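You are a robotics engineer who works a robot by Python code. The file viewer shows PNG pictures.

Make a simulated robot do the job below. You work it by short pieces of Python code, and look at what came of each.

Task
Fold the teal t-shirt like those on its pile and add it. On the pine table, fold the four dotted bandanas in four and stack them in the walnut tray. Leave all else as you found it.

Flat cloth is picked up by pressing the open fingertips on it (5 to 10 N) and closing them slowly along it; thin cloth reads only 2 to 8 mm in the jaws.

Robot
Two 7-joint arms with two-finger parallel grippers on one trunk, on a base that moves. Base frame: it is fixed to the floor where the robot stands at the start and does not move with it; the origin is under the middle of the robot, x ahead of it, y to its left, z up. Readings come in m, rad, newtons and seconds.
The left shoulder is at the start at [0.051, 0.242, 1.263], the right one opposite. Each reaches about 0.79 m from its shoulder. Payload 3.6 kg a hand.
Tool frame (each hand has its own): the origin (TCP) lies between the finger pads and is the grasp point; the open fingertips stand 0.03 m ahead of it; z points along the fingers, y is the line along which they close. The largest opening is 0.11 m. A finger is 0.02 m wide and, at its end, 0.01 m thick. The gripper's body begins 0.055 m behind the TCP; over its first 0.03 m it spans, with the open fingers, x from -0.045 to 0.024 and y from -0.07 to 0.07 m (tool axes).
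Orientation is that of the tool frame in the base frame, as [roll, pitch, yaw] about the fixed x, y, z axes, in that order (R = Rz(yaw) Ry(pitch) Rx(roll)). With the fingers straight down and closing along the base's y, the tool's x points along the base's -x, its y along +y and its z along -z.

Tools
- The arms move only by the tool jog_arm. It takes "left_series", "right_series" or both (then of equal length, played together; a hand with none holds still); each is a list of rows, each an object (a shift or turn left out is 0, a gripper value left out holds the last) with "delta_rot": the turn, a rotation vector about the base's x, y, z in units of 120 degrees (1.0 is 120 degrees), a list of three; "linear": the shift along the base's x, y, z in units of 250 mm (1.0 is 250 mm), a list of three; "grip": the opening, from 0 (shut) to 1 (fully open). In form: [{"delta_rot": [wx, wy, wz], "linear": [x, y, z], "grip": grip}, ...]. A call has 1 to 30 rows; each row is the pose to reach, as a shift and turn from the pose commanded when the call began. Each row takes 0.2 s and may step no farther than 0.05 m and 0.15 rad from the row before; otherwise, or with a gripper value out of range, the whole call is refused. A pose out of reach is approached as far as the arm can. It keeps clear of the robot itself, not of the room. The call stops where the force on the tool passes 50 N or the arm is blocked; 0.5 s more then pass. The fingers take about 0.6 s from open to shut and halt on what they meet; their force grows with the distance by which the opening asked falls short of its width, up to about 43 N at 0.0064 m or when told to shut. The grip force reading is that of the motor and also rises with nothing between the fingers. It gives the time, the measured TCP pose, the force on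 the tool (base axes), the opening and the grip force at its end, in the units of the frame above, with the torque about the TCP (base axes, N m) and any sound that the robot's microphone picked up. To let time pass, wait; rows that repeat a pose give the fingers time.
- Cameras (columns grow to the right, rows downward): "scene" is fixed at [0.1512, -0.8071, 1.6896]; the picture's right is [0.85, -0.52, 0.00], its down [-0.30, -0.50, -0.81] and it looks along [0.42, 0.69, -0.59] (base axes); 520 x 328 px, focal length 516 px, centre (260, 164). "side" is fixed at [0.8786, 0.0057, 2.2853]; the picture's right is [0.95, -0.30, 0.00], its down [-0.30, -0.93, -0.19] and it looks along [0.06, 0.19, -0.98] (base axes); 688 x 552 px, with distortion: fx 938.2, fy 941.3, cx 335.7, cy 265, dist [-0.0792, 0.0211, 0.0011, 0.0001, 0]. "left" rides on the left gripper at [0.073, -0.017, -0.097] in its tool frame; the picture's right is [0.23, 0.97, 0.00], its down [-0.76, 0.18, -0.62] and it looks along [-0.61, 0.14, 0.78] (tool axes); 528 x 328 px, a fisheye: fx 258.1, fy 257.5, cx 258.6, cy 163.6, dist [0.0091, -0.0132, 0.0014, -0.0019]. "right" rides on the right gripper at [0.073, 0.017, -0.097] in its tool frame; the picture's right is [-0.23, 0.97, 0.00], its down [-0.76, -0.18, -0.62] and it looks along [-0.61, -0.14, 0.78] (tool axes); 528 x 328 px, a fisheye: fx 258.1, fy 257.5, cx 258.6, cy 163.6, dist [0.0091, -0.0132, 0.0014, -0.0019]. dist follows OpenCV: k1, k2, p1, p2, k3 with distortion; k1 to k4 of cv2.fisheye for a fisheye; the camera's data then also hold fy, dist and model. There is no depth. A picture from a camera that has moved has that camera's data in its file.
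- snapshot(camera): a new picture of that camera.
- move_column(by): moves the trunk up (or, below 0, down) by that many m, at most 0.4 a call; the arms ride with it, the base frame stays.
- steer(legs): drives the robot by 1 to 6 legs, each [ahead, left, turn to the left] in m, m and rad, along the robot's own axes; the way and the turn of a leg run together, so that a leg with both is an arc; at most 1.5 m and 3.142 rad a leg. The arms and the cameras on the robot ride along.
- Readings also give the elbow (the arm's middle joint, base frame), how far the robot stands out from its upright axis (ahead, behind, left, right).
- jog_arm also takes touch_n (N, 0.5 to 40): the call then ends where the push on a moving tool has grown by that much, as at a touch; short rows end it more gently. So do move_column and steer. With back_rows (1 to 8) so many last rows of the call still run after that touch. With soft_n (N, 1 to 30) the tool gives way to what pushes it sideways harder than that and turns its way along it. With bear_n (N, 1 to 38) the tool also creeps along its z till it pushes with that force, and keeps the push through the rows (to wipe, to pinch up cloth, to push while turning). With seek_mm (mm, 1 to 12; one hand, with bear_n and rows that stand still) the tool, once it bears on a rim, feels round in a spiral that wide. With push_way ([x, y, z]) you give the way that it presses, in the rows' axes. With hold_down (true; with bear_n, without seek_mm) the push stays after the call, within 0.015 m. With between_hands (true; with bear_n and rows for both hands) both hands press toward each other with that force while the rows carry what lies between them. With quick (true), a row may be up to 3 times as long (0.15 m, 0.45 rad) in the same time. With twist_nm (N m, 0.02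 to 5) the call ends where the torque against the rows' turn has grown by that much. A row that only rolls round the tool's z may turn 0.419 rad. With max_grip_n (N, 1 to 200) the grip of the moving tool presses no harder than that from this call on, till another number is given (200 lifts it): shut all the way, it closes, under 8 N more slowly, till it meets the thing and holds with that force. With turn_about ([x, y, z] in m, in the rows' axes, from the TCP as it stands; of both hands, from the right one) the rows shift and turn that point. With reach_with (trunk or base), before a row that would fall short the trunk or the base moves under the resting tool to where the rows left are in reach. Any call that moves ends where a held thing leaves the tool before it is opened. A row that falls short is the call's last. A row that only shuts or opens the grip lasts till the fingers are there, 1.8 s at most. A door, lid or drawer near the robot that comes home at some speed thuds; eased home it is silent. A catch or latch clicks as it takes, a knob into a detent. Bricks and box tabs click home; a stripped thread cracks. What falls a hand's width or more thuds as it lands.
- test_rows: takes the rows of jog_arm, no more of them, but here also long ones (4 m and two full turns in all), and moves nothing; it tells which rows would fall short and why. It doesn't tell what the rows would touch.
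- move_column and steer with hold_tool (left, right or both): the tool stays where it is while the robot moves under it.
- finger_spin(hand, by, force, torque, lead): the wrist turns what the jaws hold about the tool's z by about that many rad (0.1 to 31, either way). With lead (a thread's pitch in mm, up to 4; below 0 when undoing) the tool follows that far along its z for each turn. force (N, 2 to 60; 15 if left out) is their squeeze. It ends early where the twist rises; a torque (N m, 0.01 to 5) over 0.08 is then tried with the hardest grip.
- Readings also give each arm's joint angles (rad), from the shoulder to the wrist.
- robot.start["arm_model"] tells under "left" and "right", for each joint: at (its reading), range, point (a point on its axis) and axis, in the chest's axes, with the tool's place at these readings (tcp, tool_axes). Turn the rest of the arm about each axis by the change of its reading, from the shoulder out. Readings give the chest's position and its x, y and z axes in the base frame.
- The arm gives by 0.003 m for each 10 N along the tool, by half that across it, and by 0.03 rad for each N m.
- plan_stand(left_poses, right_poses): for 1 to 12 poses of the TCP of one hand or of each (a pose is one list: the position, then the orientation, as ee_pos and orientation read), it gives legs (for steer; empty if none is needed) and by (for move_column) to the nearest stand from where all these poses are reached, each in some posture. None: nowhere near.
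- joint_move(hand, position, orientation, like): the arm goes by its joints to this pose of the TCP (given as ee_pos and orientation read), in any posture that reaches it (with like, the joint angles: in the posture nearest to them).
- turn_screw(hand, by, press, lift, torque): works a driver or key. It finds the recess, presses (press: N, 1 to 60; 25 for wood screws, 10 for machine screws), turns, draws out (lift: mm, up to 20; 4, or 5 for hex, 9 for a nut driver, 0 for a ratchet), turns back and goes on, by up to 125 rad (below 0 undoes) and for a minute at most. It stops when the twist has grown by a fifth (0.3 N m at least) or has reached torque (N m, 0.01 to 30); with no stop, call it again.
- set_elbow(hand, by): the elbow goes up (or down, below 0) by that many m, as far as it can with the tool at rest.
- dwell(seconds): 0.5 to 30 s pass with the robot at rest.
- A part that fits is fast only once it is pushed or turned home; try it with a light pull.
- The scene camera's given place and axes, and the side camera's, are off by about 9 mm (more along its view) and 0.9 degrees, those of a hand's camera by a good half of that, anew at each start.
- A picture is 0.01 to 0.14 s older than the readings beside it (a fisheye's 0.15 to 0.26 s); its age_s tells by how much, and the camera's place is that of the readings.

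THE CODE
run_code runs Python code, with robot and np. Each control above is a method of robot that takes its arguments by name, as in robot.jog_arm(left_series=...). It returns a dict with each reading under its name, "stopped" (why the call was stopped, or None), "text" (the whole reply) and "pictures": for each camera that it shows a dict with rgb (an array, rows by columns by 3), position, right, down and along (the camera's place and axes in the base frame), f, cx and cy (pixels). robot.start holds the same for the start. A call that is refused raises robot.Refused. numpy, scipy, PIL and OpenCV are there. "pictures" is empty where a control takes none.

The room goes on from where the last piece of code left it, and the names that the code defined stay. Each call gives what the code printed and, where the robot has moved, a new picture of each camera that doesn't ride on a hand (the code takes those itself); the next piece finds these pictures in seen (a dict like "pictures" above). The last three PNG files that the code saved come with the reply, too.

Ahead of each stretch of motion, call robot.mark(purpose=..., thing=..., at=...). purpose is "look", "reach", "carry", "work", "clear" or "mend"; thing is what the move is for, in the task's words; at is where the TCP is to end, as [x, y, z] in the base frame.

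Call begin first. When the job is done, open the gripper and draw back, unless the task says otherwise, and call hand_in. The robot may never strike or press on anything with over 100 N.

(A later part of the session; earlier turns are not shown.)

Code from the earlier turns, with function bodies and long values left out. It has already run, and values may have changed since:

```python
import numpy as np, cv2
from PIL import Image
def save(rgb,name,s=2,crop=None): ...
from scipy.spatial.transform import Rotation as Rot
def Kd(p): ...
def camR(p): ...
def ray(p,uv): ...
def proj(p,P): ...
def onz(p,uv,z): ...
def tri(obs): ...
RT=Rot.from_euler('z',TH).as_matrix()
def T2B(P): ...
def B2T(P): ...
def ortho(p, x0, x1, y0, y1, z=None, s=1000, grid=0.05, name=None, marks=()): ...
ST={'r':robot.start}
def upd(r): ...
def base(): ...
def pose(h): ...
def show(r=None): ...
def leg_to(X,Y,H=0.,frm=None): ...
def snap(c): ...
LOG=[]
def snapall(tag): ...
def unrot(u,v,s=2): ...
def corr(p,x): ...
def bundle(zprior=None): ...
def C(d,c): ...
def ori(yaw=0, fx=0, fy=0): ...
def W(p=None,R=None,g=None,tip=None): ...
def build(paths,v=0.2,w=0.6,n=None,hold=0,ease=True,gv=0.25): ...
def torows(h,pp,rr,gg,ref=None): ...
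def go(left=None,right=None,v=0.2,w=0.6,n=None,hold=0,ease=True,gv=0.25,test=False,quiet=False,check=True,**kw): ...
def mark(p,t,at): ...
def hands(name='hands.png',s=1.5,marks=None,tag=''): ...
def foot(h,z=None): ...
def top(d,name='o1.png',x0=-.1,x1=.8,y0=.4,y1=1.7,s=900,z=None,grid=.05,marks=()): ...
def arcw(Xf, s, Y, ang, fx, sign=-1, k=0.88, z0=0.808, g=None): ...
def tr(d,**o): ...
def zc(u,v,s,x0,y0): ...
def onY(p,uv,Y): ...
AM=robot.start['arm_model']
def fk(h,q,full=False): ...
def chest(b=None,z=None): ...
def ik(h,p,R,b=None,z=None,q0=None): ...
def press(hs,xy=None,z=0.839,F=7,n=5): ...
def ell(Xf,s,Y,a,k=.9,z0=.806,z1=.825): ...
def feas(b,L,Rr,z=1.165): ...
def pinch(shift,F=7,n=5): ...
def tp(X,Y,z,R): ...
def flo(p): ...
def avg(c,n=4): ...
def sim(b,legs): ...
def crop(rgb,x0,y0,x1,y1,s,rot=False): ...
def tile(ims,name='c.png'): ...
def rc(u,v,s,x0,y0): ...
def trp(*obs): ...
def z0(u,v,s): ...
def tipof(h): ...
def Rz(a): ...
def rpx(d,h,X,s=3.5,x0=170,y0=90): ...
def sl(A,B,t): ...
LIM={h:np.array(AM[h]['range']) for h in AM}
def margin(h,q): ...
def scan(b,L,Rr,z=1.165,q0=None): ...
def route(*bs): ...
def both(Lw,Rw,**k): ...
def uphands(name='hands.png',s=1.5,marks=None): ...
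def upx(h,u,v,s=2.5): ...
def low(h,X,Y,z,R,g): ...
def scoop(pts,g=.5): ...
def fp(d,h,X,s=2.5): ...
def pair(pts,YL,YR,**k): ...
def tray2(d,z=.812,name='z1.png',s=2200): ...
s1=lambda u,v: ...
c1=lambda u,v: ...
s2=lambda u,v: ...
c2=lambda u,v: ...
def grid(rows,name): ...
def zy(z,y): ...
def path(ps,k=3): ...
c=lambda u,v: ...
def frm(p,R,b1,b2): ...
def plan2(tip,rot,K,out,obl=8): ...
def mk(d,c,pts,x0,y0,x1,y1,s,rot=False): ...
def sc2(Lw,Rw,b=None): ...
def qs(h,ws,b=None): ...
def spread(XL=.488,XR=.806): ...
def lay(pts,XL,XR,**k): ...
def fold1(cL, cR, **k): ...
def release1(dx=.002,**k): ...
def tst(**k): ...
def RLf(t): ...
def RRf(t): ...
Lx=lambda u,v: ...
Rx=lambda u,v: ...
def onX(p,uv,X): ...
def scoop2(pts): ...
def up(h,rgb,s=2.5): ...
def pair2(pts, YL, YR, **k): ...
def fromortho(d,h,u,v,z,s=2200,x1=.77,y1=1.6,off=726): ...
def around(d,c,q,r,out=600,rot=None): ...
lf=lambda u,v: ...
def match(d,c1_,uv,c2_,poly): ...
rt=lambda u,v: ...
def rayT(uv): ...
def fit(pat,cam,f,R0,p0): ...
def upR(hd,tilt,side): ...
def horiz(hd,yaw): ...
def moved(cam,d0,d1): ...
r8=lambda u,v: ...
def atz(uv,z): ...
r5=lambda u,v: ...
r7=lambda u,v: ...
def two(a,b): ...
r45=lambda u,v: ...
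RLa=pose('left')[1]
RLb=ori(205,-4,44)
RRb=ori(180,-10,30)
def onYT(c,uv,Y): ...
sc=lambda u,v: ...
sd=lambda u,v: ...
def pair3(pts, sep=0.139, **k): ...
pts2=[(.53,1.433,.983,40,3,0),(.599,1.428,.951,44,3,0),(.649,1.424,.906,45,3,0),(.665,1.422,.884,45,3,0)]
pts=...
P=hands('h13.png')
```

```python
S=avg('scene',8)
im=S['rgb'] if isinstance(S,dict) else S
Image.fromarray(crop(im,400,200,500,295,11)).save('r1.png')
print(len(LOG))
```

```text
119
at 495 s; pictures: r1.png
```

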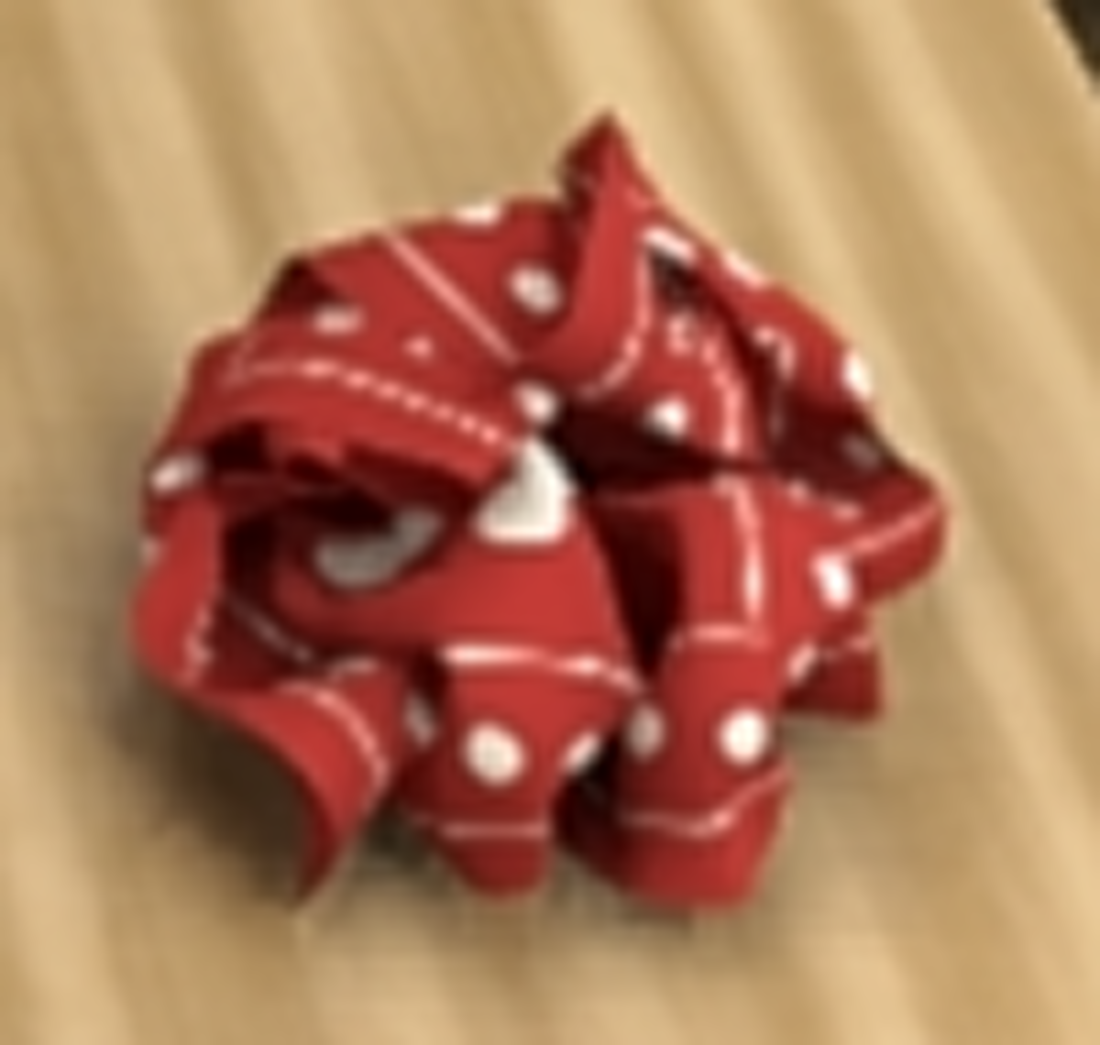

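```python
q=np.array([.6,.2,.83]); c=[]
for i,d in enumerate(LOG):
    for h in('left','right'):
        if h not in d: continue
        p=C(d,h); o=B2T(p['position']); v=T2B(q)-np.array(p['position'])
        if v@np.array(p['along'])<=0: continue
        uv=proj(p,T2B(q))[0]
        if 20<uv[0]<508 and 10<uv[1]<320:
            k=d[h]['rgb'][max(0,int(uv[1])-12):int(uv[1])+12,max(0,int(uv[0])-12):int(uv[0])+12].astype(int)
            red=((k[...,0]>2*k[...,1])&(k[...,0]>60)).mean()
            if red>.3: c.append((round(np.linalg.norm(v),3),i,h,o.round(2).tolist(),round(red,2)))
c.sort(); 
for x in c[:20]: print(x)
```

```text
(np.float64(0.33), 25, 'right', [0.54, 0.06, 1.12], np.float64(0.92))
(np.float64(0.33), 26, 'right', [0.54, 0.06, 1.12], np.float64(0.9))
(np.float64(0.33), 27, 'right', [0.54, 0.06, 1.12], np.float64(0.9))
(np.float64(0.33), 28, 'right', [0.54, 0.06, 1.12], np.float64(0.9))
(np.float64(0.33), 29, 'right', [0.54, 0.06, 1.12], np.float64(0.89))
(np.float64(0.39), 84, 'left', [0.73, 0.57, 0.87], np.float64(0.52))
(np.float64(0.404), 85, 'left', [0.72, 0.57, 0.95], np.float64(0.86))
(np.float64(0.456), 24, 'right', [0.21, 0.15, 1.07], np.float64(0.89))
(np.float64(0.616), 99, 'right', [0.91, 0.58, 1.2], np.float64(0.54))
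(np.float64(0.617), 10, 'right', [0.33, 0.73, 0.99], np.float64(0.56))
(np.float64(0.64), 100, 'right', [0.92, 0.58, 1.24], np.float64(0.57))
(np.float64(0.646), 9, 'right', [0.32, 0.74, 1.04], np.float64(0.7))
(np.float64(0.705), 34, 'left', [0.15, 0.11, 1.37], np.float64(0.93))
(np.float64(0.719), 57, 'right', [0.78, 0.83, 1.12], np.float64(0.76))
(np.float64(0.719), 58, 'right', [0.78, 0.83, 1.12], np.float64(0.78))
(np.float64(0.783), 89, 'left', [0.54, 0.58, 1.51], np.float64(0.83))
(np.float64(0.809), 90, 'left', [0.63, 0.55, 1.56], np.float64(0.78))
(np.float64(0.809), 91, 'left', [0.63, 0.55, 1.56], np.float64(0.77))
(np.float64(0.809), 92, 'left', [0.63, 0.55, 1.56], np.float64(0.77))
(np.float64(0.809), 93, 'left', [0.63, 0.55, 1.56], np.float64(0.77))
at 495 s; pictures: none, as the robot has not moved
```

```python
D25=dict(LOG[25]); D25['right']=dict(LOG[25]['right'],rgb=np.mean([LOG[i]['right']['rgb'] for i in range(25,30)],axis=0).round().astype(np.uint8))
o1,b1=around(D25,'right',q,.12,out=800); o2,b2=around(LOG[85],'left',q,.12,out=800)
tile([o1,o2],'r2.png')
o3,b3=around(LOG[84],'left',q,.12,out=800); o4,b4=around(LOG[24],'right',q,.12,out=800)
tile([o3,o4],'r3.png')
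```

```text
at 495 s; pictures: r2.png, r3.png
```

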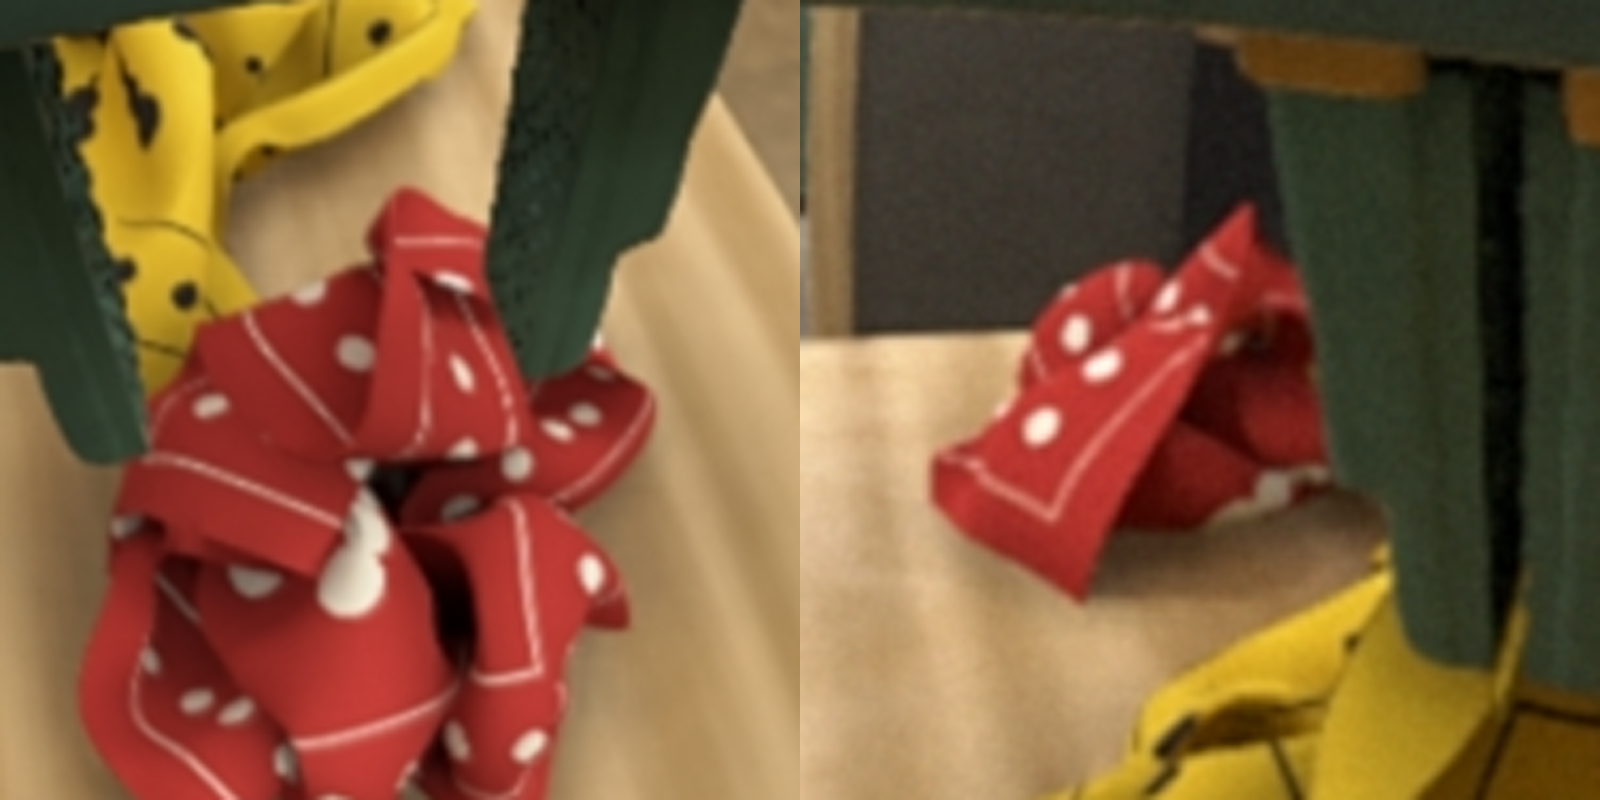

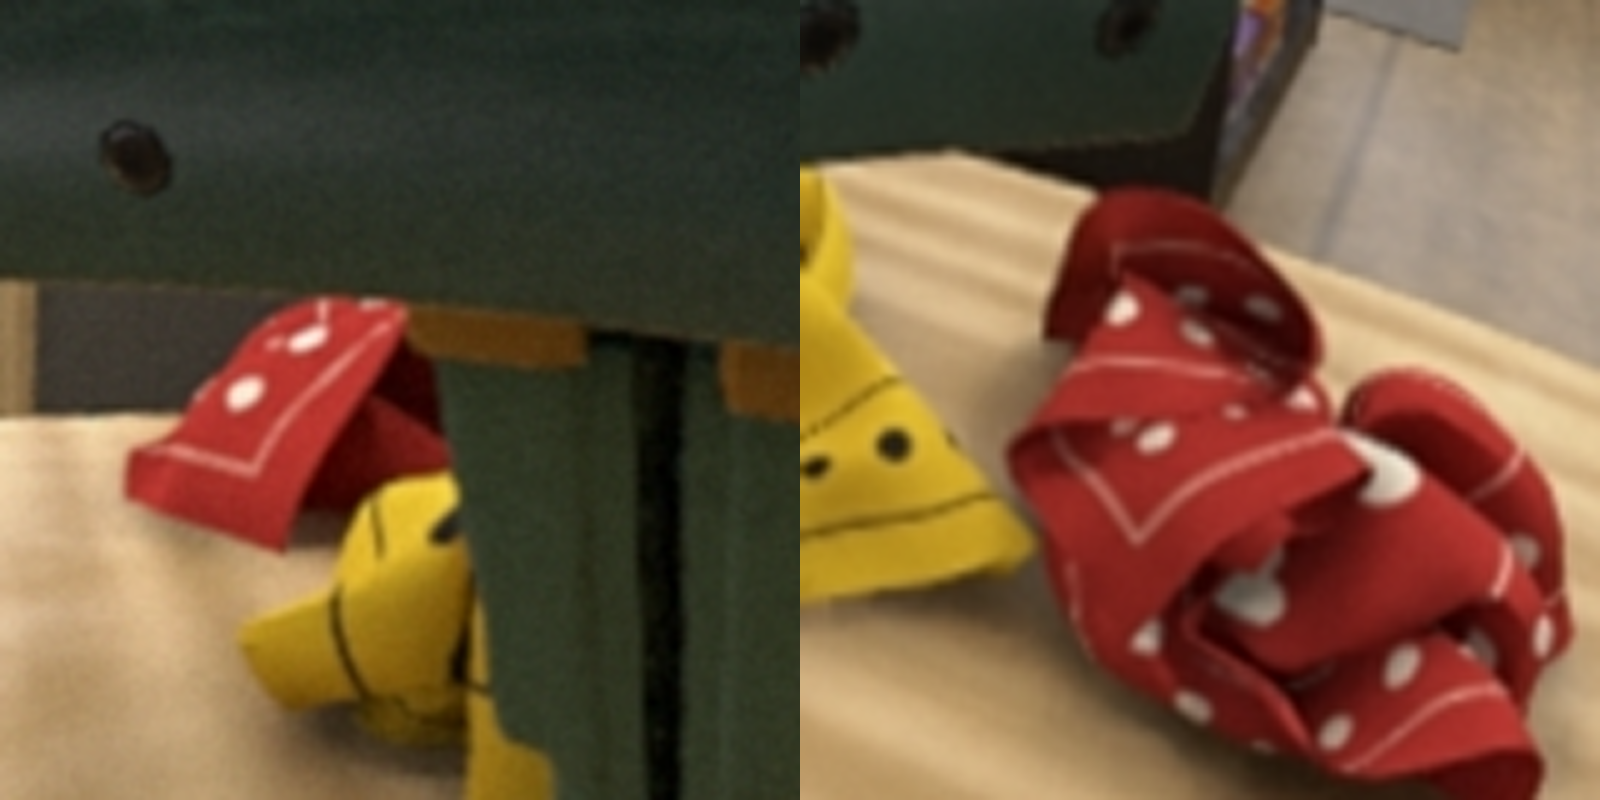

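```python
trp(b2(1083,603),b3(283,551))
trp(b2(1083,603),b3(283,551),b4(1045,338))
trp(b2(1052,518),b3(254,474))
trp(b2(1041,427),b3(244,393))
trp(b2(1101,365),b3(308,338))
trp(b2(932,497),b3(127,494))
pat=[((1083,603),0,0),((1052,518),.018,.018),((1041,427),.037,.037),((1101,365),.0605,.037)]
f=lambda u,v:np.array(b2(u,v)[2])
for R0 in (np.array([[-1,0,0],[0,0,1],[0,1,0]]).T@np.eye(3),):
    pass
R0=np.c_[[-.4,-.3,.86],[.85,-.45,.25],np.cross([-.4,-.3,.86],[.85,-.45,.25])]; U,_,Vt=np.linalg.svd(R0); R0=U@Vt
fit(pat,C(LOG[85],'left'),f,R0,[.66,.3,.805])
```

```text
[0.652 0.268 0.802] [[0.1, 0.0], [-0.1, -0.0]]
[0.652 0.266 0.801] [[0.2, 0.3], [0.0, -0.1], [0.1, -0.1]]
[0.656 0.249 0.818] [[0.0, 0.0], [-0.0, -0.0]]
[0.655 0.23  0.836] [[0.2, 0.0], [-0.2, -0.0]]
[0.638 0.224 0.851] [[0.0, 0.0], [-0.0, -0.0]]
[0.68  0.187 0.802] [[0.0, 0.0], [-0.0, -0.0]]
corner [0.671 0.345 0.84 ] along lower edge [-0.71 -0.57  0.41] up [ 0.66 -0.75  0.08] rms 0.6
at 495 s; pictures: none, as the robot has not moved
```

```python
MM=np.diag([1.,-1,1])
def mR(R): return MM@R@MM
def gR(hd,down,roll):
    # tool pointing along heading hd, 'down' deg below level, camera up, rolled about its axis
    R=Rz(hd-180)@ori(0,-(90-down),0); return R@Rot.from_euler('z',roll,degrees=True).as_matrix()
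Rg=gR(-75,35,15); print(Rg.round(2)); print(gR(-75,35,-15).round(2))
print([j['range'] for j in robot.start['arm_model']['right']['joints']] if 'joints' in robot.start['arm_model']['right'] else robot.start['arm_model']['right'].keys())
print(RLa.round(2),RLb.round(2),RRb.round(2))
```

```text
[[-0.11 -0.97  0.21]
 [-0.6  -0.11 -0.79]
 [ 0.79 -0.21 -0.57]]
[[ 0.39 -0.89  0.21]
 [-0.47 -0.39 -0.79]
 [ 0.79  0.21 -0.57]]
dict_keys(['at', 'range', 'point', 'axis', 'slides', 'tcp', 'tool_axes'])
[[ 0.93  0.37  0.07]
 [ 0.17 -0.57  0.8 ]
 [ 0.34 -0.73 -0.59]] [[ 0.91  0.4  -0.06]
 [ 0.33 -0.64  0.69]
 [ 0.24 -0.66 -0.72]] [[ 0.99 -0.04 -0.17]
 [ 0.04 -0.87  0.5 ]
 [-0.17 -0.5  -0.85]]
at 495 s; pictures: none, as the robot has not moved
```

```python
Rg=gR(-72,35,12); tg=np.array([.656,.243,.82])
Rh=mR(Rz(-35)@ori(180,-72,0)); print(Rh.round(2))
print(LIM['right'].round(2).tolist())
for Yb,hb in((.66,225),(.69,225),(.72,225),(.69,235)):
    b=np.array([1.064,Yb,np.radians(hb)]); Y0=Yb+.366
    q=np.array(ST['r']['right_joint angles']); print(Yb,hb)
    Rm=Rz(-25)@ori(270,-50,0)
    seq=[tp(*(tg-Rg[:,2]*.09+[0,0,.05]),Rg),tp(*tg,Rg),tp(.63,.29,1.0,Rz(40)@Rg@Rot.from_euler('z',0,degrees=True).as_matrix())]
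    for p,R in seq[:2]:
        q,e,er=ik('right',p,R,b,1.165,q0=q); print('  ',q.round(2),round(e,3),round(er,3),round(margin('right',q),2))
    for sg in(1,-1):
        qq=q.copy(); qq[6]+=sg*2.5
        qq,e,er=ik('right',*tp(.47,Y0-.62,1.40,Rh),b,1.165,q0=qq); print('   hang',qq.round(2),round(e,3),round(er,3),round(margin('right',qq),2))
```

```text
[[ 0.25  0.57 -0.78]
 [ 0.18 -0.82 -0.55]
 [-0.95 -0.   -0.31]]
[[-1.15, 2.97], [-0.4, 2.57], [-2.57, 2.57], [0.03, 2.51], [-2.86, 2.86], [-2.86, 2.86], [-3.0, 3.0]]
0.66 225
   [ 0.82  0.59 -0.69  1.85  1.52 -1.2  -2.94] 0.0 0.0 0.06
   [ 1.56  0.46 -2.02  1.48  1.53 -0.08 -2.99] 0.0 0.005 0.01
   hang [ 2.96  0.6  -2.22  1.69  1.71 -1.26  1.59] 0.0 0.0 0.01
   hang [ 2.47  0.51 -1.66  1.99  2.11 -2.85 -2.99] 0.1 0.662 0.01
0.69 225
   [ 0.91  0.54 -0.77  1.75  1.51 -1.16 -2.95] 0.0 0.0 0.05
   [ 1.54  0.38 -1.99  1.37  1.57 -0.12 -2.99] 0.002 0.028 0.01
   hang [ 2.96  0.6  -2.22  1.69  1.71 -1.26  1.59] 0.0 0.0 0.01
   hang [ 2.47  0.51 -1.66  1.99  2.11 -2.85 -2.99] 0.1 0.662 0.01
0.72 225
   [ 0.98  0.47 -0.83  1.64  1.5  -1.12 -2.97] 0.0 0.0 0.03
   [ 1.49  0.31 -1.9   1.26  1.57 -0.19 -2.99] 0.005 0.055 0.01
   hang [ 2.96  0.6  -2.22  1.69  1.71 -1.26  1.59] 0.0 0.0 0.01
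   hang [ 2.47  0.51 -1.66  1.99  2.11 -2.85 -2.99] 0.1 0.662 0.01
0.69 235
   [ 0.83  0.86 -0.77  1.93  1.48 -0.97 -2.86] 0.0 0.0 0.14
   [ 1.03  0.67 -1.23  1.56  1.34 -0.56 -2.99] 0.0 0.0 0.01
   hang [ 2.38  0.92 -1.32  1.83  1.68 -2.1   1.72] 0.0 0.0 0.59
   hang [ 2.64  0.7  -1.82  2.1   2.19 -2.85 -2.99] 0.092 0.622 0.01
at 495 s; pictures: none, as the robot has not moved
```

```python
print(np.round(AM['right']['axis'],2).tolist()); print(np.round(AM['right']['point'],3).tolist()); print(np.round(AM['right']['at'],2))
rng=np.random.default_rng(0)
def sols(h,p,R,b,n=40,z=1.165):
    out=[]
    for i in range(n):
        q0=LIM[h][:,0]+rng.random(7)*(LIM[h][:,1]-LIM[h][:,0])
        q,e,er=ik(h,p,R,b,z,q0=q0)
        if e<.002 and er<.01: out.append(q)
    return sorted(out,key=lambda q:-margin(h,q))
for hd in(-72,-90):
  for Yb,hb in((.66,225),(.69,240)):
    b=np.array([1.064,Yb,np.radians(hb)]); print(hd,Yb,hb)
    for q in sols('right',*tp(*tg,gR(hd,35,12)),b,50)[:7]: print('   ',q.round(2),round(margin('right',q),2))
```

```text
[[0.0, -1.0, 0.0], [-0.57, 0.0, -0.82], [0.63, -0.65, -0.44], [0.19, -0.42, 0.89], [0.79, 0.61, 0.12], [0.88, -0.23, -0.42], [0.09, -0.0, -1.0]]
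[[0.019, -0.174, 0.0], [0.019, -0.242, 0.0], [0.078, -0.302, -0.041], [0.236, -0.425, -0.132], [0.326, -0.389, -0.134], [0.48, -0.27, -0.11], [0.485, -0.27, -0.165]]
[ 0.96  0.7  -0.99  1.52  1.7  -1.98  1.31]
-72 0.66 225
    [ 1.27  0.52 -1.57  1.47 -1.84  0.41 -0.16] 0.92
    [ 1.42  0.5  -1.81  1.47 -1.7   0.24 -0.06] 0.76
    [ 1.45  0.5  -1.85  1.47 -1.67  0.21 -0.05] 0.71
    [ 1.46  0.49 -1.87  1.47 -1.66  0.2  -0.04] 0.69
    [ 0.76  0.31 -0.73  1.47 -2.35  1.03 -0.65] 0.52
    [ 0.71  0.26 -0.65  1.47 -2.41  1.1  -0.71] 0.45
    [ 1.61  0.43 -2.12  1.47  2.32 -0.01  2.53] 0.45
-72 0.69 240
    [ 1.07  0.82 -1.34  1.65 -2.14  0.44  0.08] 0.73
    [ 1.11  0.83 -1.4   1.65 -2.14  0.41  0.12] 0.73
    [ 1.04  0.82 -1.3   1.65 -2.14  0.47  0.05] 0.72
    [ 1.18  0.84 -1.49  1.65 -2.15  0.36  0.21] 0.72
    [ 0.91  0.78 -1.11  1.65 -2.16  0.58 -0.08] 0.7
    [ 1.45  0.82 -1.87  1.65  0.79 -0.18 -2.28] 0.69
    [ 0.87  0.77 -1.04  1.65 -2.18  0.62 -0.13] 0.69
-90 0.66 225
    [ 1.05  0.49 -1.34  1.64  0.7  -0.7  -2.18] 0.82
    [ 0.91  0.45 -1.14  1.64  0.76 -0.79 -2.36] 0.64
    [ 0.83  0.41 -1.02  1.64  0.79 -0.85 -2.47] 0.53
    [ 0.79  0.39 -0.97  1.64  0.8  -0.87 -2.51] 0.49
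    [ 1.63  0.4  -2.15  1.64  0.12 -0.51 -1.08] 0.41
    [ 0.56  0.15 -0.57  1.64  0.83 -1.1  -2.85] 0.15
    [ 1.01  0.48 -1.29  1.64 -2.8   0.73  0.53] 0.06
-90 0.69 240
    [ 1.31  0.8  -1.73  1.8   0.33 -0.66 -1.48] 0.71
    [ 1.3   0.8  -1.71  1.8   0.34 -0.66 -1.5 ] 0.71
    [ 1.27  0.8  -1.68  1.8   0.35 -0.66 -1.54] 0.71
    [ 0.72  0.69 -0.93  1.8   0.66 -0.84 -2.21] 0.71
    [ 1.51  0.75 -2.    1.8   0.18 -0.64 -1.19] 0.57
    [ 0.37 -0.34  0.23  1.8   0.73 -1.46  2.94] 0.06
    [ 0.36 -0.29  0.19  1.8   0.74 -1.44  2.98] 0.02
at 495 s; pictures: none, as the robot has not moved
```

```python
b=np.array([1.064,.68,np.radians(225)]); Y0=1.046
Rg=gR(-86,35,12)
def Rr(hd,down,roll): return gR(hd,down,roll)
seq=[tp(*(tg-Rg[:,2]*.09+[0,0,.04]),Rg),tp(*tg,Rg),tp(.645,.26,.92,gR(-95,35,35)),tp(.59,.32,1.12,gR(-118,30,100)),tp(.51,.40,1.32,gR(-138,22,160)),tp(.47,Y0-.62,1.40,gR(-145,18,180))]
print(np.allclose(gR(-145,18,180),Rh,atol=.01), gR(-118,30,100).round(2))
q=np.array(ST['r']['right_joint angles'])
for i,(p,R) in enumerate([seq[0]]+path(seq,3)):
    q,e,er=ik('right',p,R,b,1.165,q0=q if i else [1.05,.49,-1.34,1.64,.7,-.7,-2.18])
    if i%3==0: print(q.round(2),round(e,3),round(er,3),round(margin('right',q),2))
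print(route((1.064,.68,225)))
```

```text
True [[-0.83  0.38 -0.41]
 [ 0.54  0.35 -0.76]
 [-0.15 -0.85 -0.5 ]]
[ 1.21  0.73 -1.34  1.97  0.96 -0.83 -2.2 ] 0.0 0.0 0.55
[ 1.13  0.45 -1.4   1.53  0.83 -0.6  -2.35] 0.0 0.0 0.65
[ 1.11  0.49 -1.15  1.82  0.87 -1.08 -1.67] 0.0 0.0 0.7
[ 1.2   0.36 -0.68  2.08  1.15 -2.04 -0.04] 0.0 0.0 0.43
[ 1.58  0.24 -0.4   1.9   1.47 -2.74  1.33] 0.0 0.0 0.13
[ 1.76  0.23 -0.35  1.69  1.26 -2.63  1.47] 0.0 0.0 0.23
leg dist 0.52 edge dist 0.27
[[0.45172315583996225, 0.6427552294033778, 0.7858861454630874]]
at 495 s; pictures: none, as the robot has not moved
```

```python
mark('reach','red bandana',[.62,.34,1.015])
upd(robot.steer(legs=route((1.064,.68,225)))); show()
print(tipof('left'),tipof('right'))
P=hands('h14.png')
o1,b1=around(P,'left',np.array([.62,.22,.83]),.11,out=750); o2,b2=around(P,'right',np.array([.62,.22,.83]),.11,out=750); tile([o1,o2],'r4.png')
```

```text
leg dist 0.52 edge dist 0.27
t 501.7 stop: None base [ 1.067  0.675 -2.376] chestz 1.1657
  l [0.7253 0.2484 1.0438] z [-0.25 -0.23 -0.94] y [-0.68 -0.65  0.34] F [0.5 0.3 0.3] gap 0.0508 gf 0.0 elb [1.04 0.17 1.21] q [1.92, 0.42, -1.6, 1.72, 1.96, -1.8, 0.29]
  r [0.6285 0.3493 1.0434] z [-0.24 -0.24 -0.94] y [ 0.68  0.65 -0.34] F [ 0.9 -0.   0.5] gap 0.0502 gf 0.0 elb [0.57 0.65 1.13] q [1.59, 0.35, -1.19, 1.71, 1.95, -2.27, 0.48]
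[0.71780916 0.24151735 1.01557398] [0.62113598 0.34220281 1.01519436]
at 502 s; pictures: scene, side, h14.png, r4.png
```

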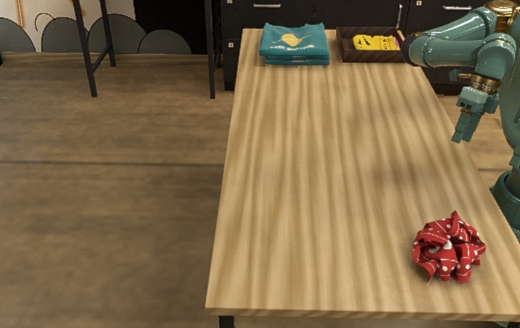

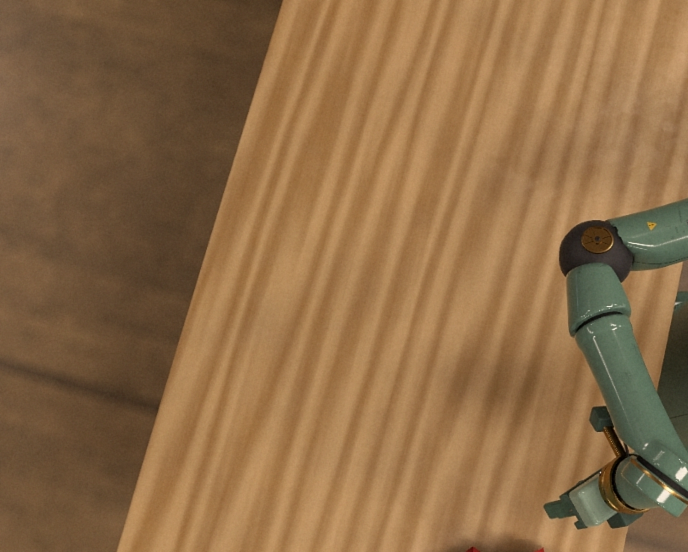

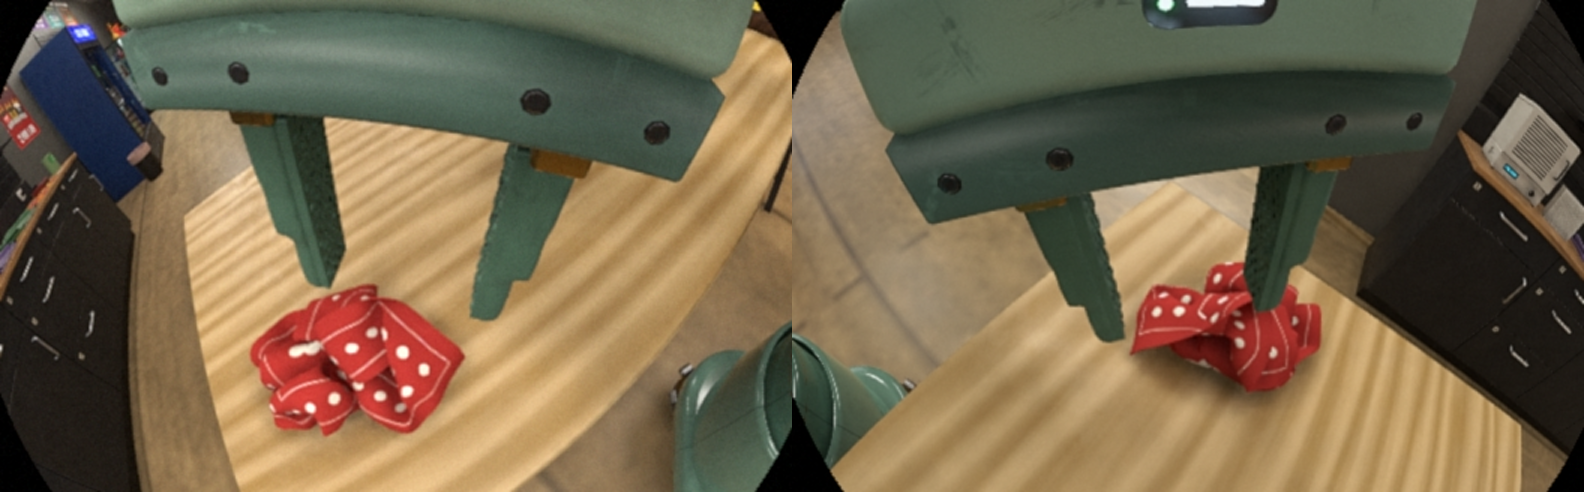

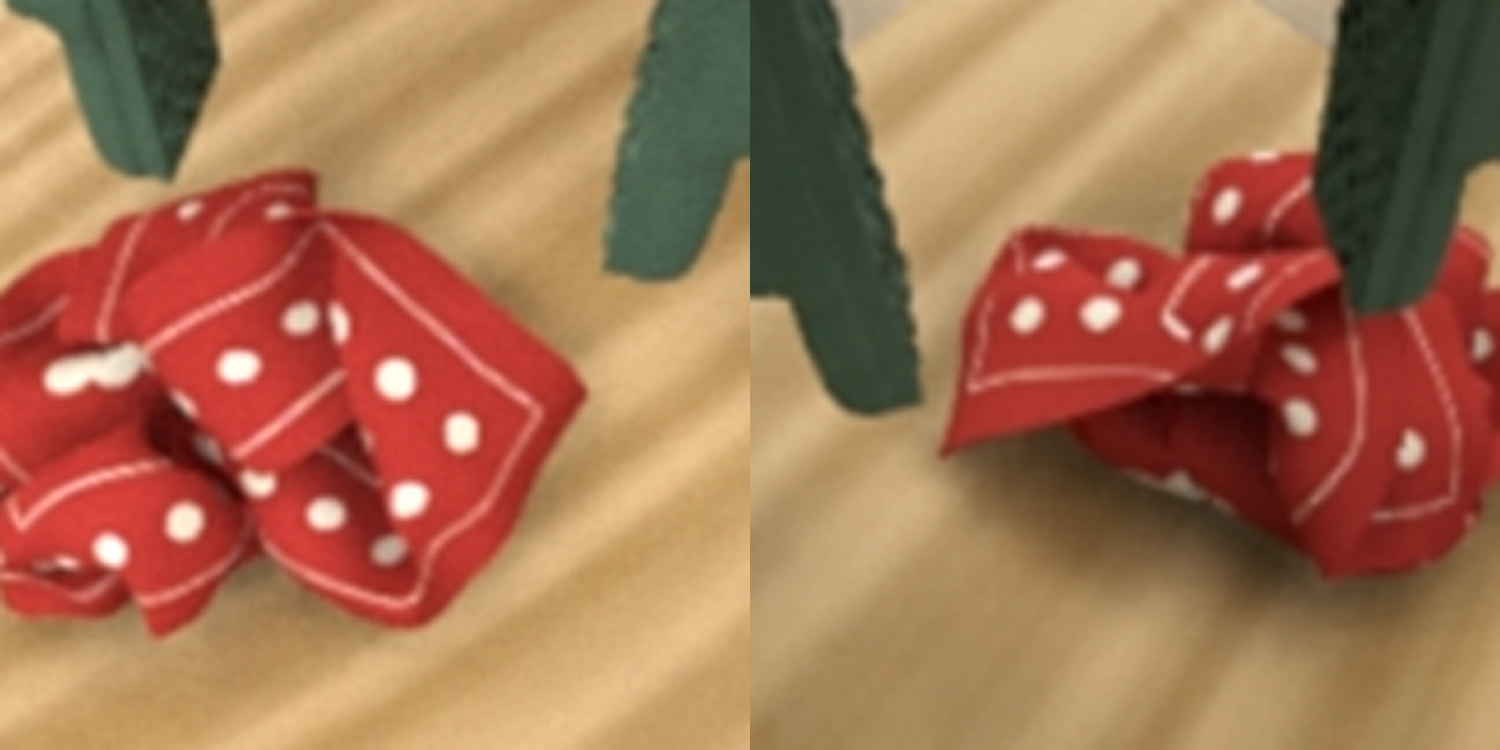

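```python
K0=trp(b1(588,393),b2(941,457))
K1=trp(b1(539,409),b2(974,386))
K2=trp(b1(462,432),b2(1027,315))
K3=trp(b1(395,379),b2(1101,313))
K4=trp(b1(409,498),b2(1048,260))
cam=lambda b,u,v: np.array(b(u,v)[2])
for uv in[(540,350),(490,308),(440,262)]:
    print('e1',match(P,'left',cam(b1,*uv),'right',[cam(b2,*p) for p in[(941,457),(1060,430),(1160,395),(1240,345),(1300,300)]]))
for uv in[(555,450),(520,510)]:
    print('e2',match(P,'left',cam(b1,*uv),'right',[cam(b2,*p) for p in[(941,457),(958,390),(966,320),(990,270),(1010,235)]]))
n=np.cross(K3-K2,K1-K2); print(n/np.linalg.norm(n))
```

```text
[0.652 0.265 0.806] [[0.7, 0.1], [0.7, -0.1]]
[0.655 0.25  0.824] [[0.7, 0.1], [0.6, -0.1]]
[0.654 0.229 0.839] [[0.4, 0.1], [0.4, -0.1]]
[0.637 0.223 0.853] [[0.3, 0.1], [0.2, -0.1]]
[0.66  0.207 0.837] [[0.3, 0.1], [0.2, -0.0]]
e1 (array([0.641, 0.262, 0.823]), np.float64(0.2))
e1 (array([0.629, 0.257, 0.84 ]), np.float64(0.2))
e1 (array([0.619, 0.253, 0.858]), np.float64(0.2))
e2 (array([0.657, 0.248, 0.799]), np.float64(0.0))
e2 (array([0.666, 0.229, 0.8  ]), np.float64(0.0))
[-0.43261665 -0.51188625 -0.74216932]
at 502 s; pictures: none, as the robot has not moved
```

```python
for uv in[(1180,492),(1080,440),(1290,560)]:
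    p=C(P,'right'); v=RT.T@ray(p,cam(b2,*uv))[0]; o=B2T(p['position']); print((o+v*(.803-o[2])/v[2]).round(3))
Rg=gR(-82,30,15); tg=np.array([.648,.241,.822])
R0=pose('right')[1]
Rw=[W(tip=[.625,.335,.93],R=sl(R0,Rg,.6),g=.46),W(tip=tg-Rg[:,2]*.065,R=Rg,g=.46)]
print(tst(right=Rw+[W(tip=tg,R=Rg)])); qs('right',Rw+[W(tip=tg,R=Rg)])
```

```text
[0.588 0.225 0.803]
[0.622 0.23  0.803]
[0.548 0.223 0.803]
every row is in reach
right [ 1.24  0.67 -1.31  2.08  0.89 -1.33 -1.02] 0.0 0.44
right [ 1.4   0.66 -1.76  1.73  0.56 -0.3  -1.98] 0.0 0.79
right [ 1.36  0.46 -1.77  1.46  0.55 -0.22 -2.  ] 0.0 0.8
at 502 s; pictures: scene, side
```

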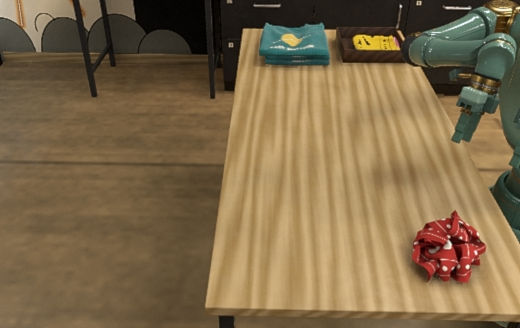

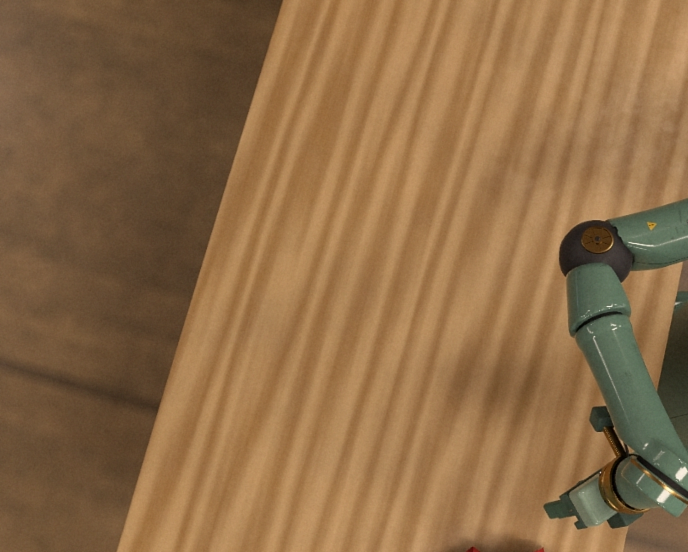

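```python
mark('reach','red bandana',tg)
go(right=Rw,v=.15,w=.7)
P=hands('h15.png',s=2,marks={'right':[K0,K1,K2,tg],'left':[K0,K1,tg]})
print(tipof('right'))
```

```text
t 505.4 stop: None base [ 1.067  0.676 -2.378] chestz 1.1658
  l [0.7251 0.2492 1.0438] z [-0.25 -0.23 -0.94] y [-0.68 -0.65  0.34] F [0.3 0.4 0.1] gap 0.0508 gf 0.1 elb [1.04 0.17 1.21] q [1.92, 0.42, -1.6, 1.72, 1.96, -1.8, 0.29]
  r [0.6366 0.3234 0.8701] z [ 0.12 -0.86 -0.5 ] y [-0.97 -0.01 -0.22] F [ 0.7 -0.   0.4] gap 0.0502 gf 0.1 elb [0.55 0.76 1.04] q [1.26, 0.67, -1.58, 1.74, 0.77, -0.39, -2.24]
[0.64019288 0.29767209 0.85511026]
at 505 s; pictures: scene, side
```

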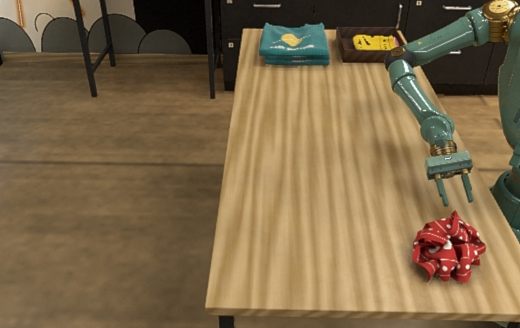

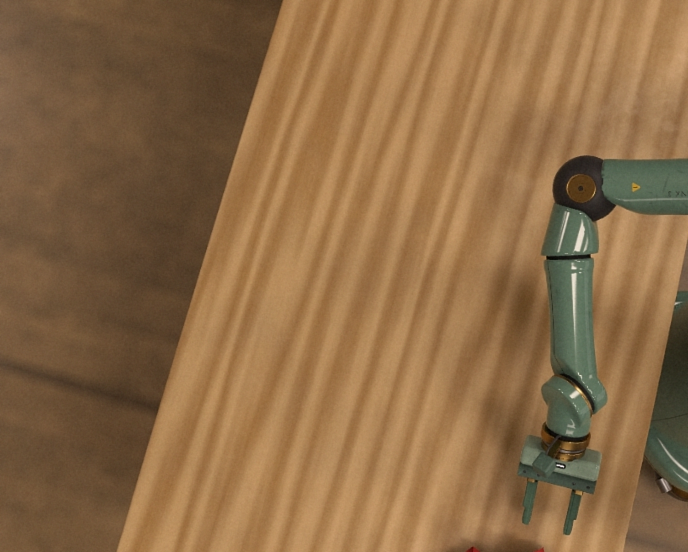

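```python
def fing(t,R,g):
    return [t+R[:,1]*s*(g*.055+d)+R[:,0]*x for s in(1,-1) for d in(0,.01) for x in(-.01,.01)]
a=mk(P,'right',fing(tg,Rg,.46)+[K0,tg],170,120,380,300,5,True)
b_=mk(P,'left',fing(tg,Rg,.46)+[K0,tg],220,170,360,310,6,True)
tile([a,b_],'r5.png')
```

```text
at 505 s; pictures: r5.png
```

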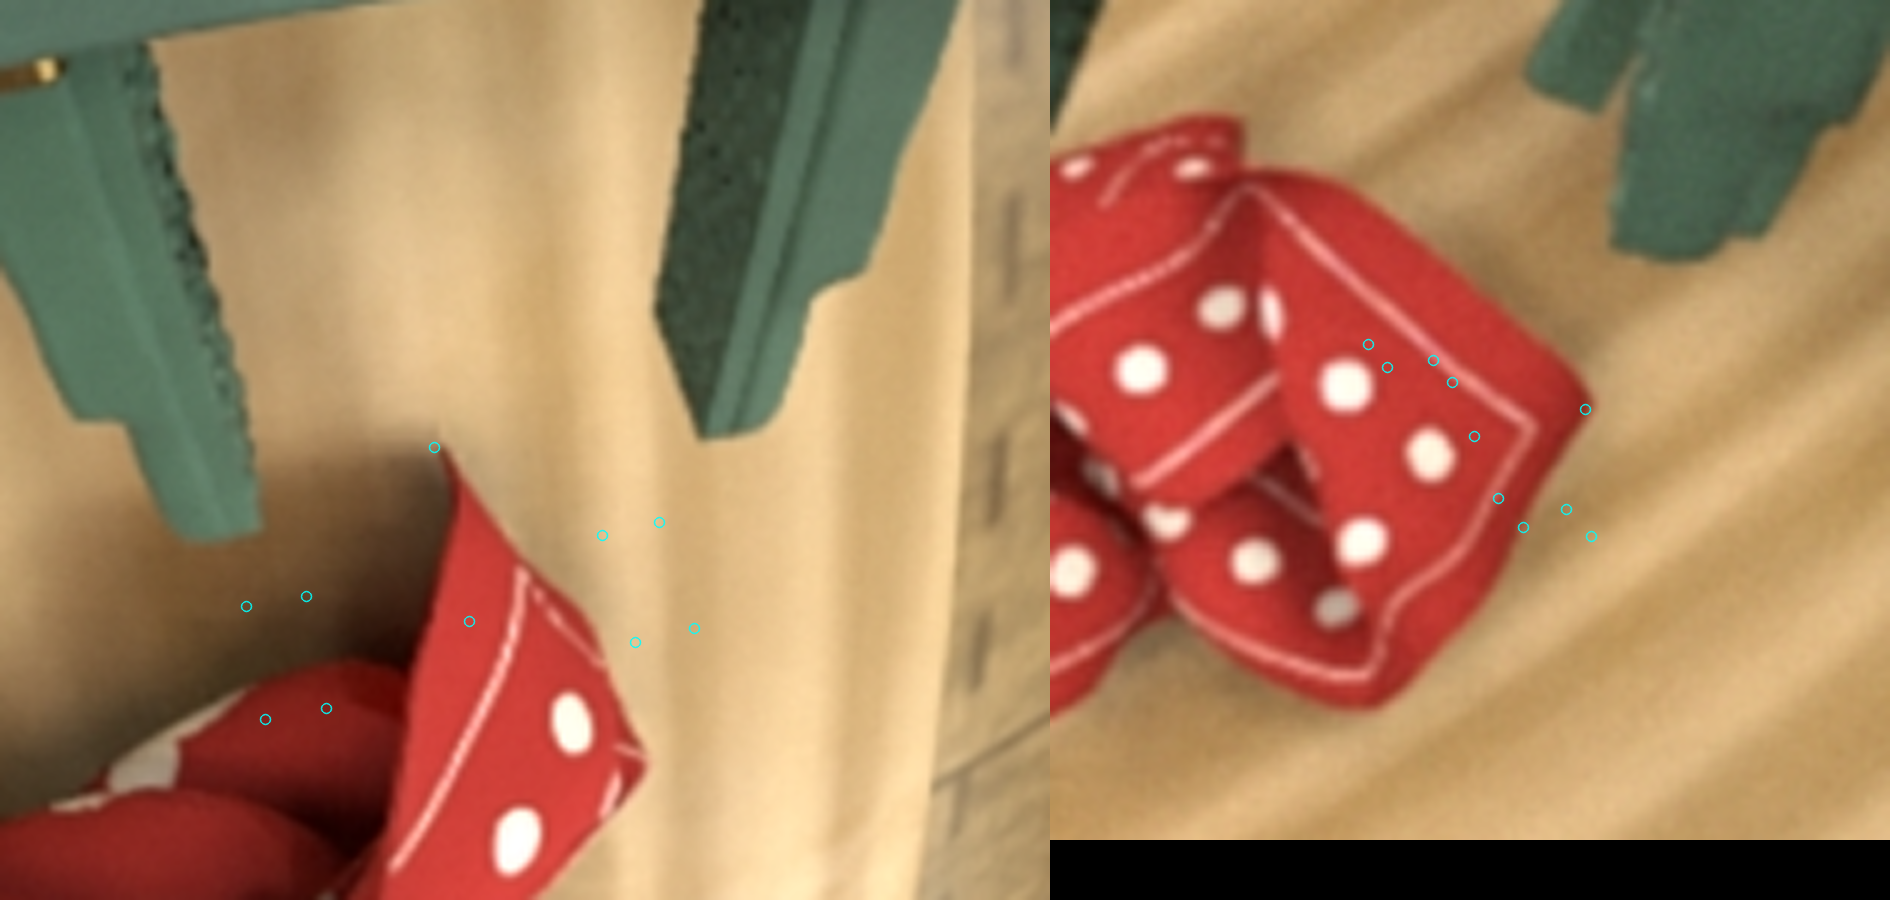

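```python
tg=np.array([.649,.239,.821])
mark('reach','red bandana',tg)
go(right=[W(tip=tg-[.002,0,0],R=Rg,g=.44),W(tip=tg+[.002,0,0],R=Rg,g=0)],v=.07,gv=.12,hold=2)
P=hands('h16.png',s=1.8)
```

```text
t 513.1 stop: None base [ 1.067  0.676 -2.378] chestz 1.1661
  l [0.7253 0.2492 1.0438] z [-0.25 -0.23 -0.94] y [-0.68 -0.65  0.34] F [0.3 0.4 0.1] gap 0.0508 gf 0.0 elb [1.04 0.17 1.21] q [1.92, 0.42, -1.6, 1.72, 1.96, -1.8, 0.29]
  r [0.6474 0.2645 0.836 ] z [ 0.12 -0.86 -0.5 ] y [-0.97 -0.01 -0.23] F [0.1 0.1 1.5] gap 0.002 gf 39.6 elb [0.58 0.7  1.03] q [1.25, 0.46, -1.61, 1.46, 0.79, -0.3, -2.31]
at 513 s; pictures: scene, side, h16.png
```

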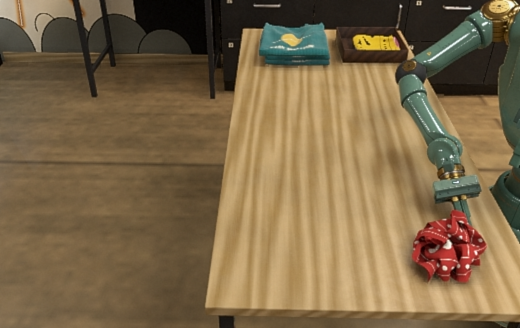

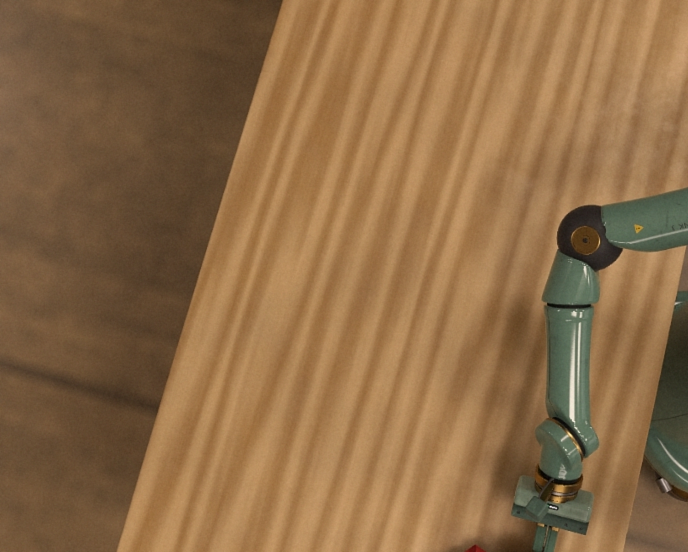

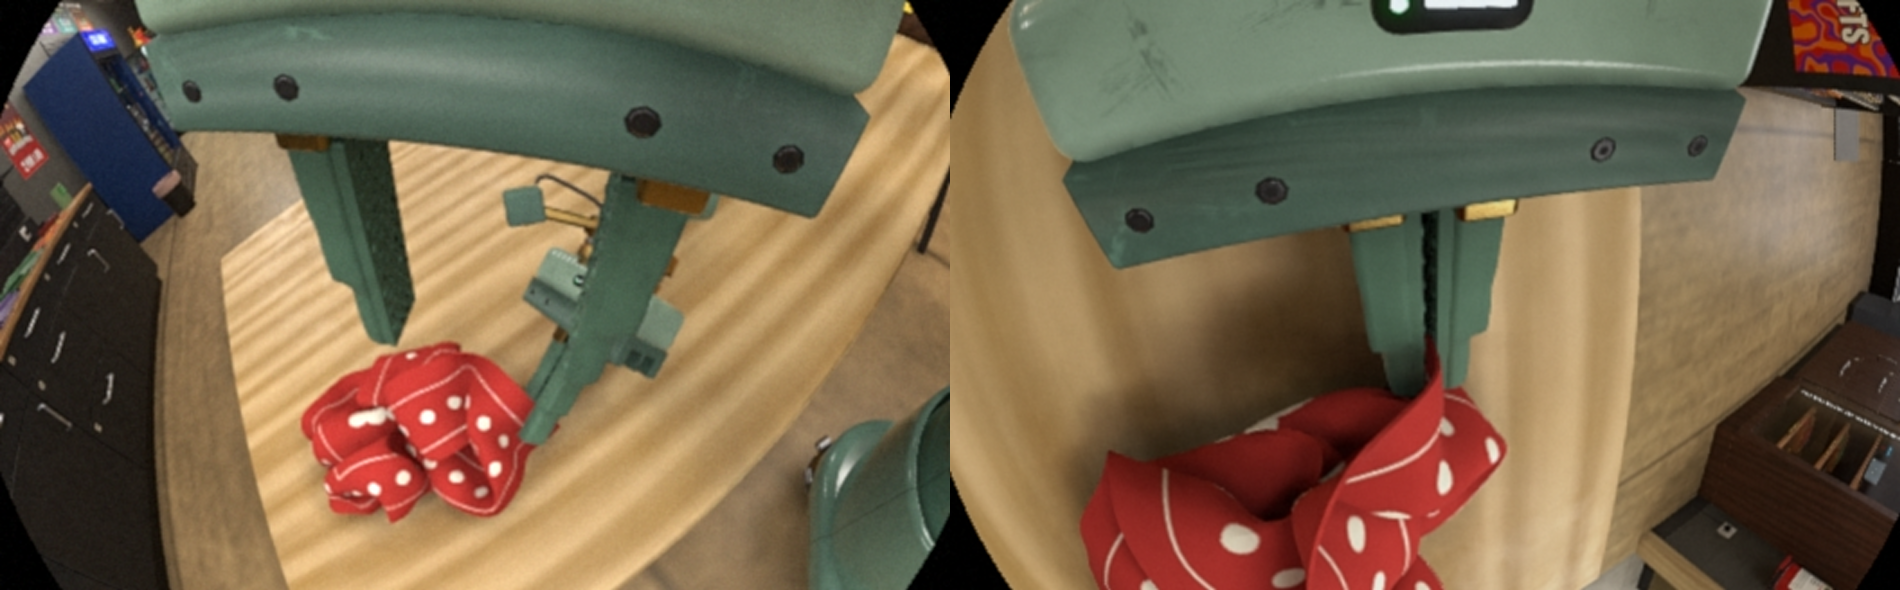

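```python
Y0=.676+.366
Rw=[W(tip=[.635,.26,.92],R=gR(-95,32,45)),W(tip=[.57,.31,1.12],R=gR(-118,30,105)),W(tip=[.505,.385,1.31],R=gR(-138,26,160)),W(tip=[.47,Y0-.62,1.40],R=gR(-145,22,180))]
RL0=pose('left')[1]; RLr=gR(200,0,180)
Lw=[W(tip=[.77,.25,1.03],R=sl(RL0,RLr,.25),g=.4),W(tip=[.78,.29,1.05],R=sl(RL0,RLr,.55)),W(tip=[.745,.38,1.07],R=sl(RL0,RLr,.85)),W(tip=[.70,.45,1.07],R=RLr,g=.27)]
print(tst(left=Lw,right=Rw)); qs('right',Rw); qs('left',Lw)
```

```text
left hand would fall short: row 18, 19, 20, 21, 22, 23, 24, 25, 26, 27, 28, 29, 30 (row 18: joint 4 at its end (1 is at the shoulder); short by 0.008 m and 0.052 rad; the
right [ 1.15  0.52 -1.23  1.8   0.82 -0.94 -1.49] 0.0 0.72
right [ 1.29  0.44 -0.79  2.    1.14 -1.84  0.  ] 0.0 0.52
right [ 1.71  0.39 -0.64  1.8   1.52 -2.46  1.33] 0.0 0.4
right [ 1.9   0.37 -0.59  1.6   1.47 -2.51  1.59] 0.0 0.36
left [ 1.81  0.77 -1.48  2.16  1.66 -1.54  0.55] 0.0 0.36
left [ 1.58  0.89 -1.37  2.48  1.1  -1.4   1.07] 0.0 0.03
left [ 1.14  0.42 -1.33  2.5   0.44 -1.87  1.59] 0.013 0.01
left [ 1.03  0.11 -1.49  2.31  0.07 -1.97  1.78] 0.0 0.21
at 513 s; pictures: scene, side
```

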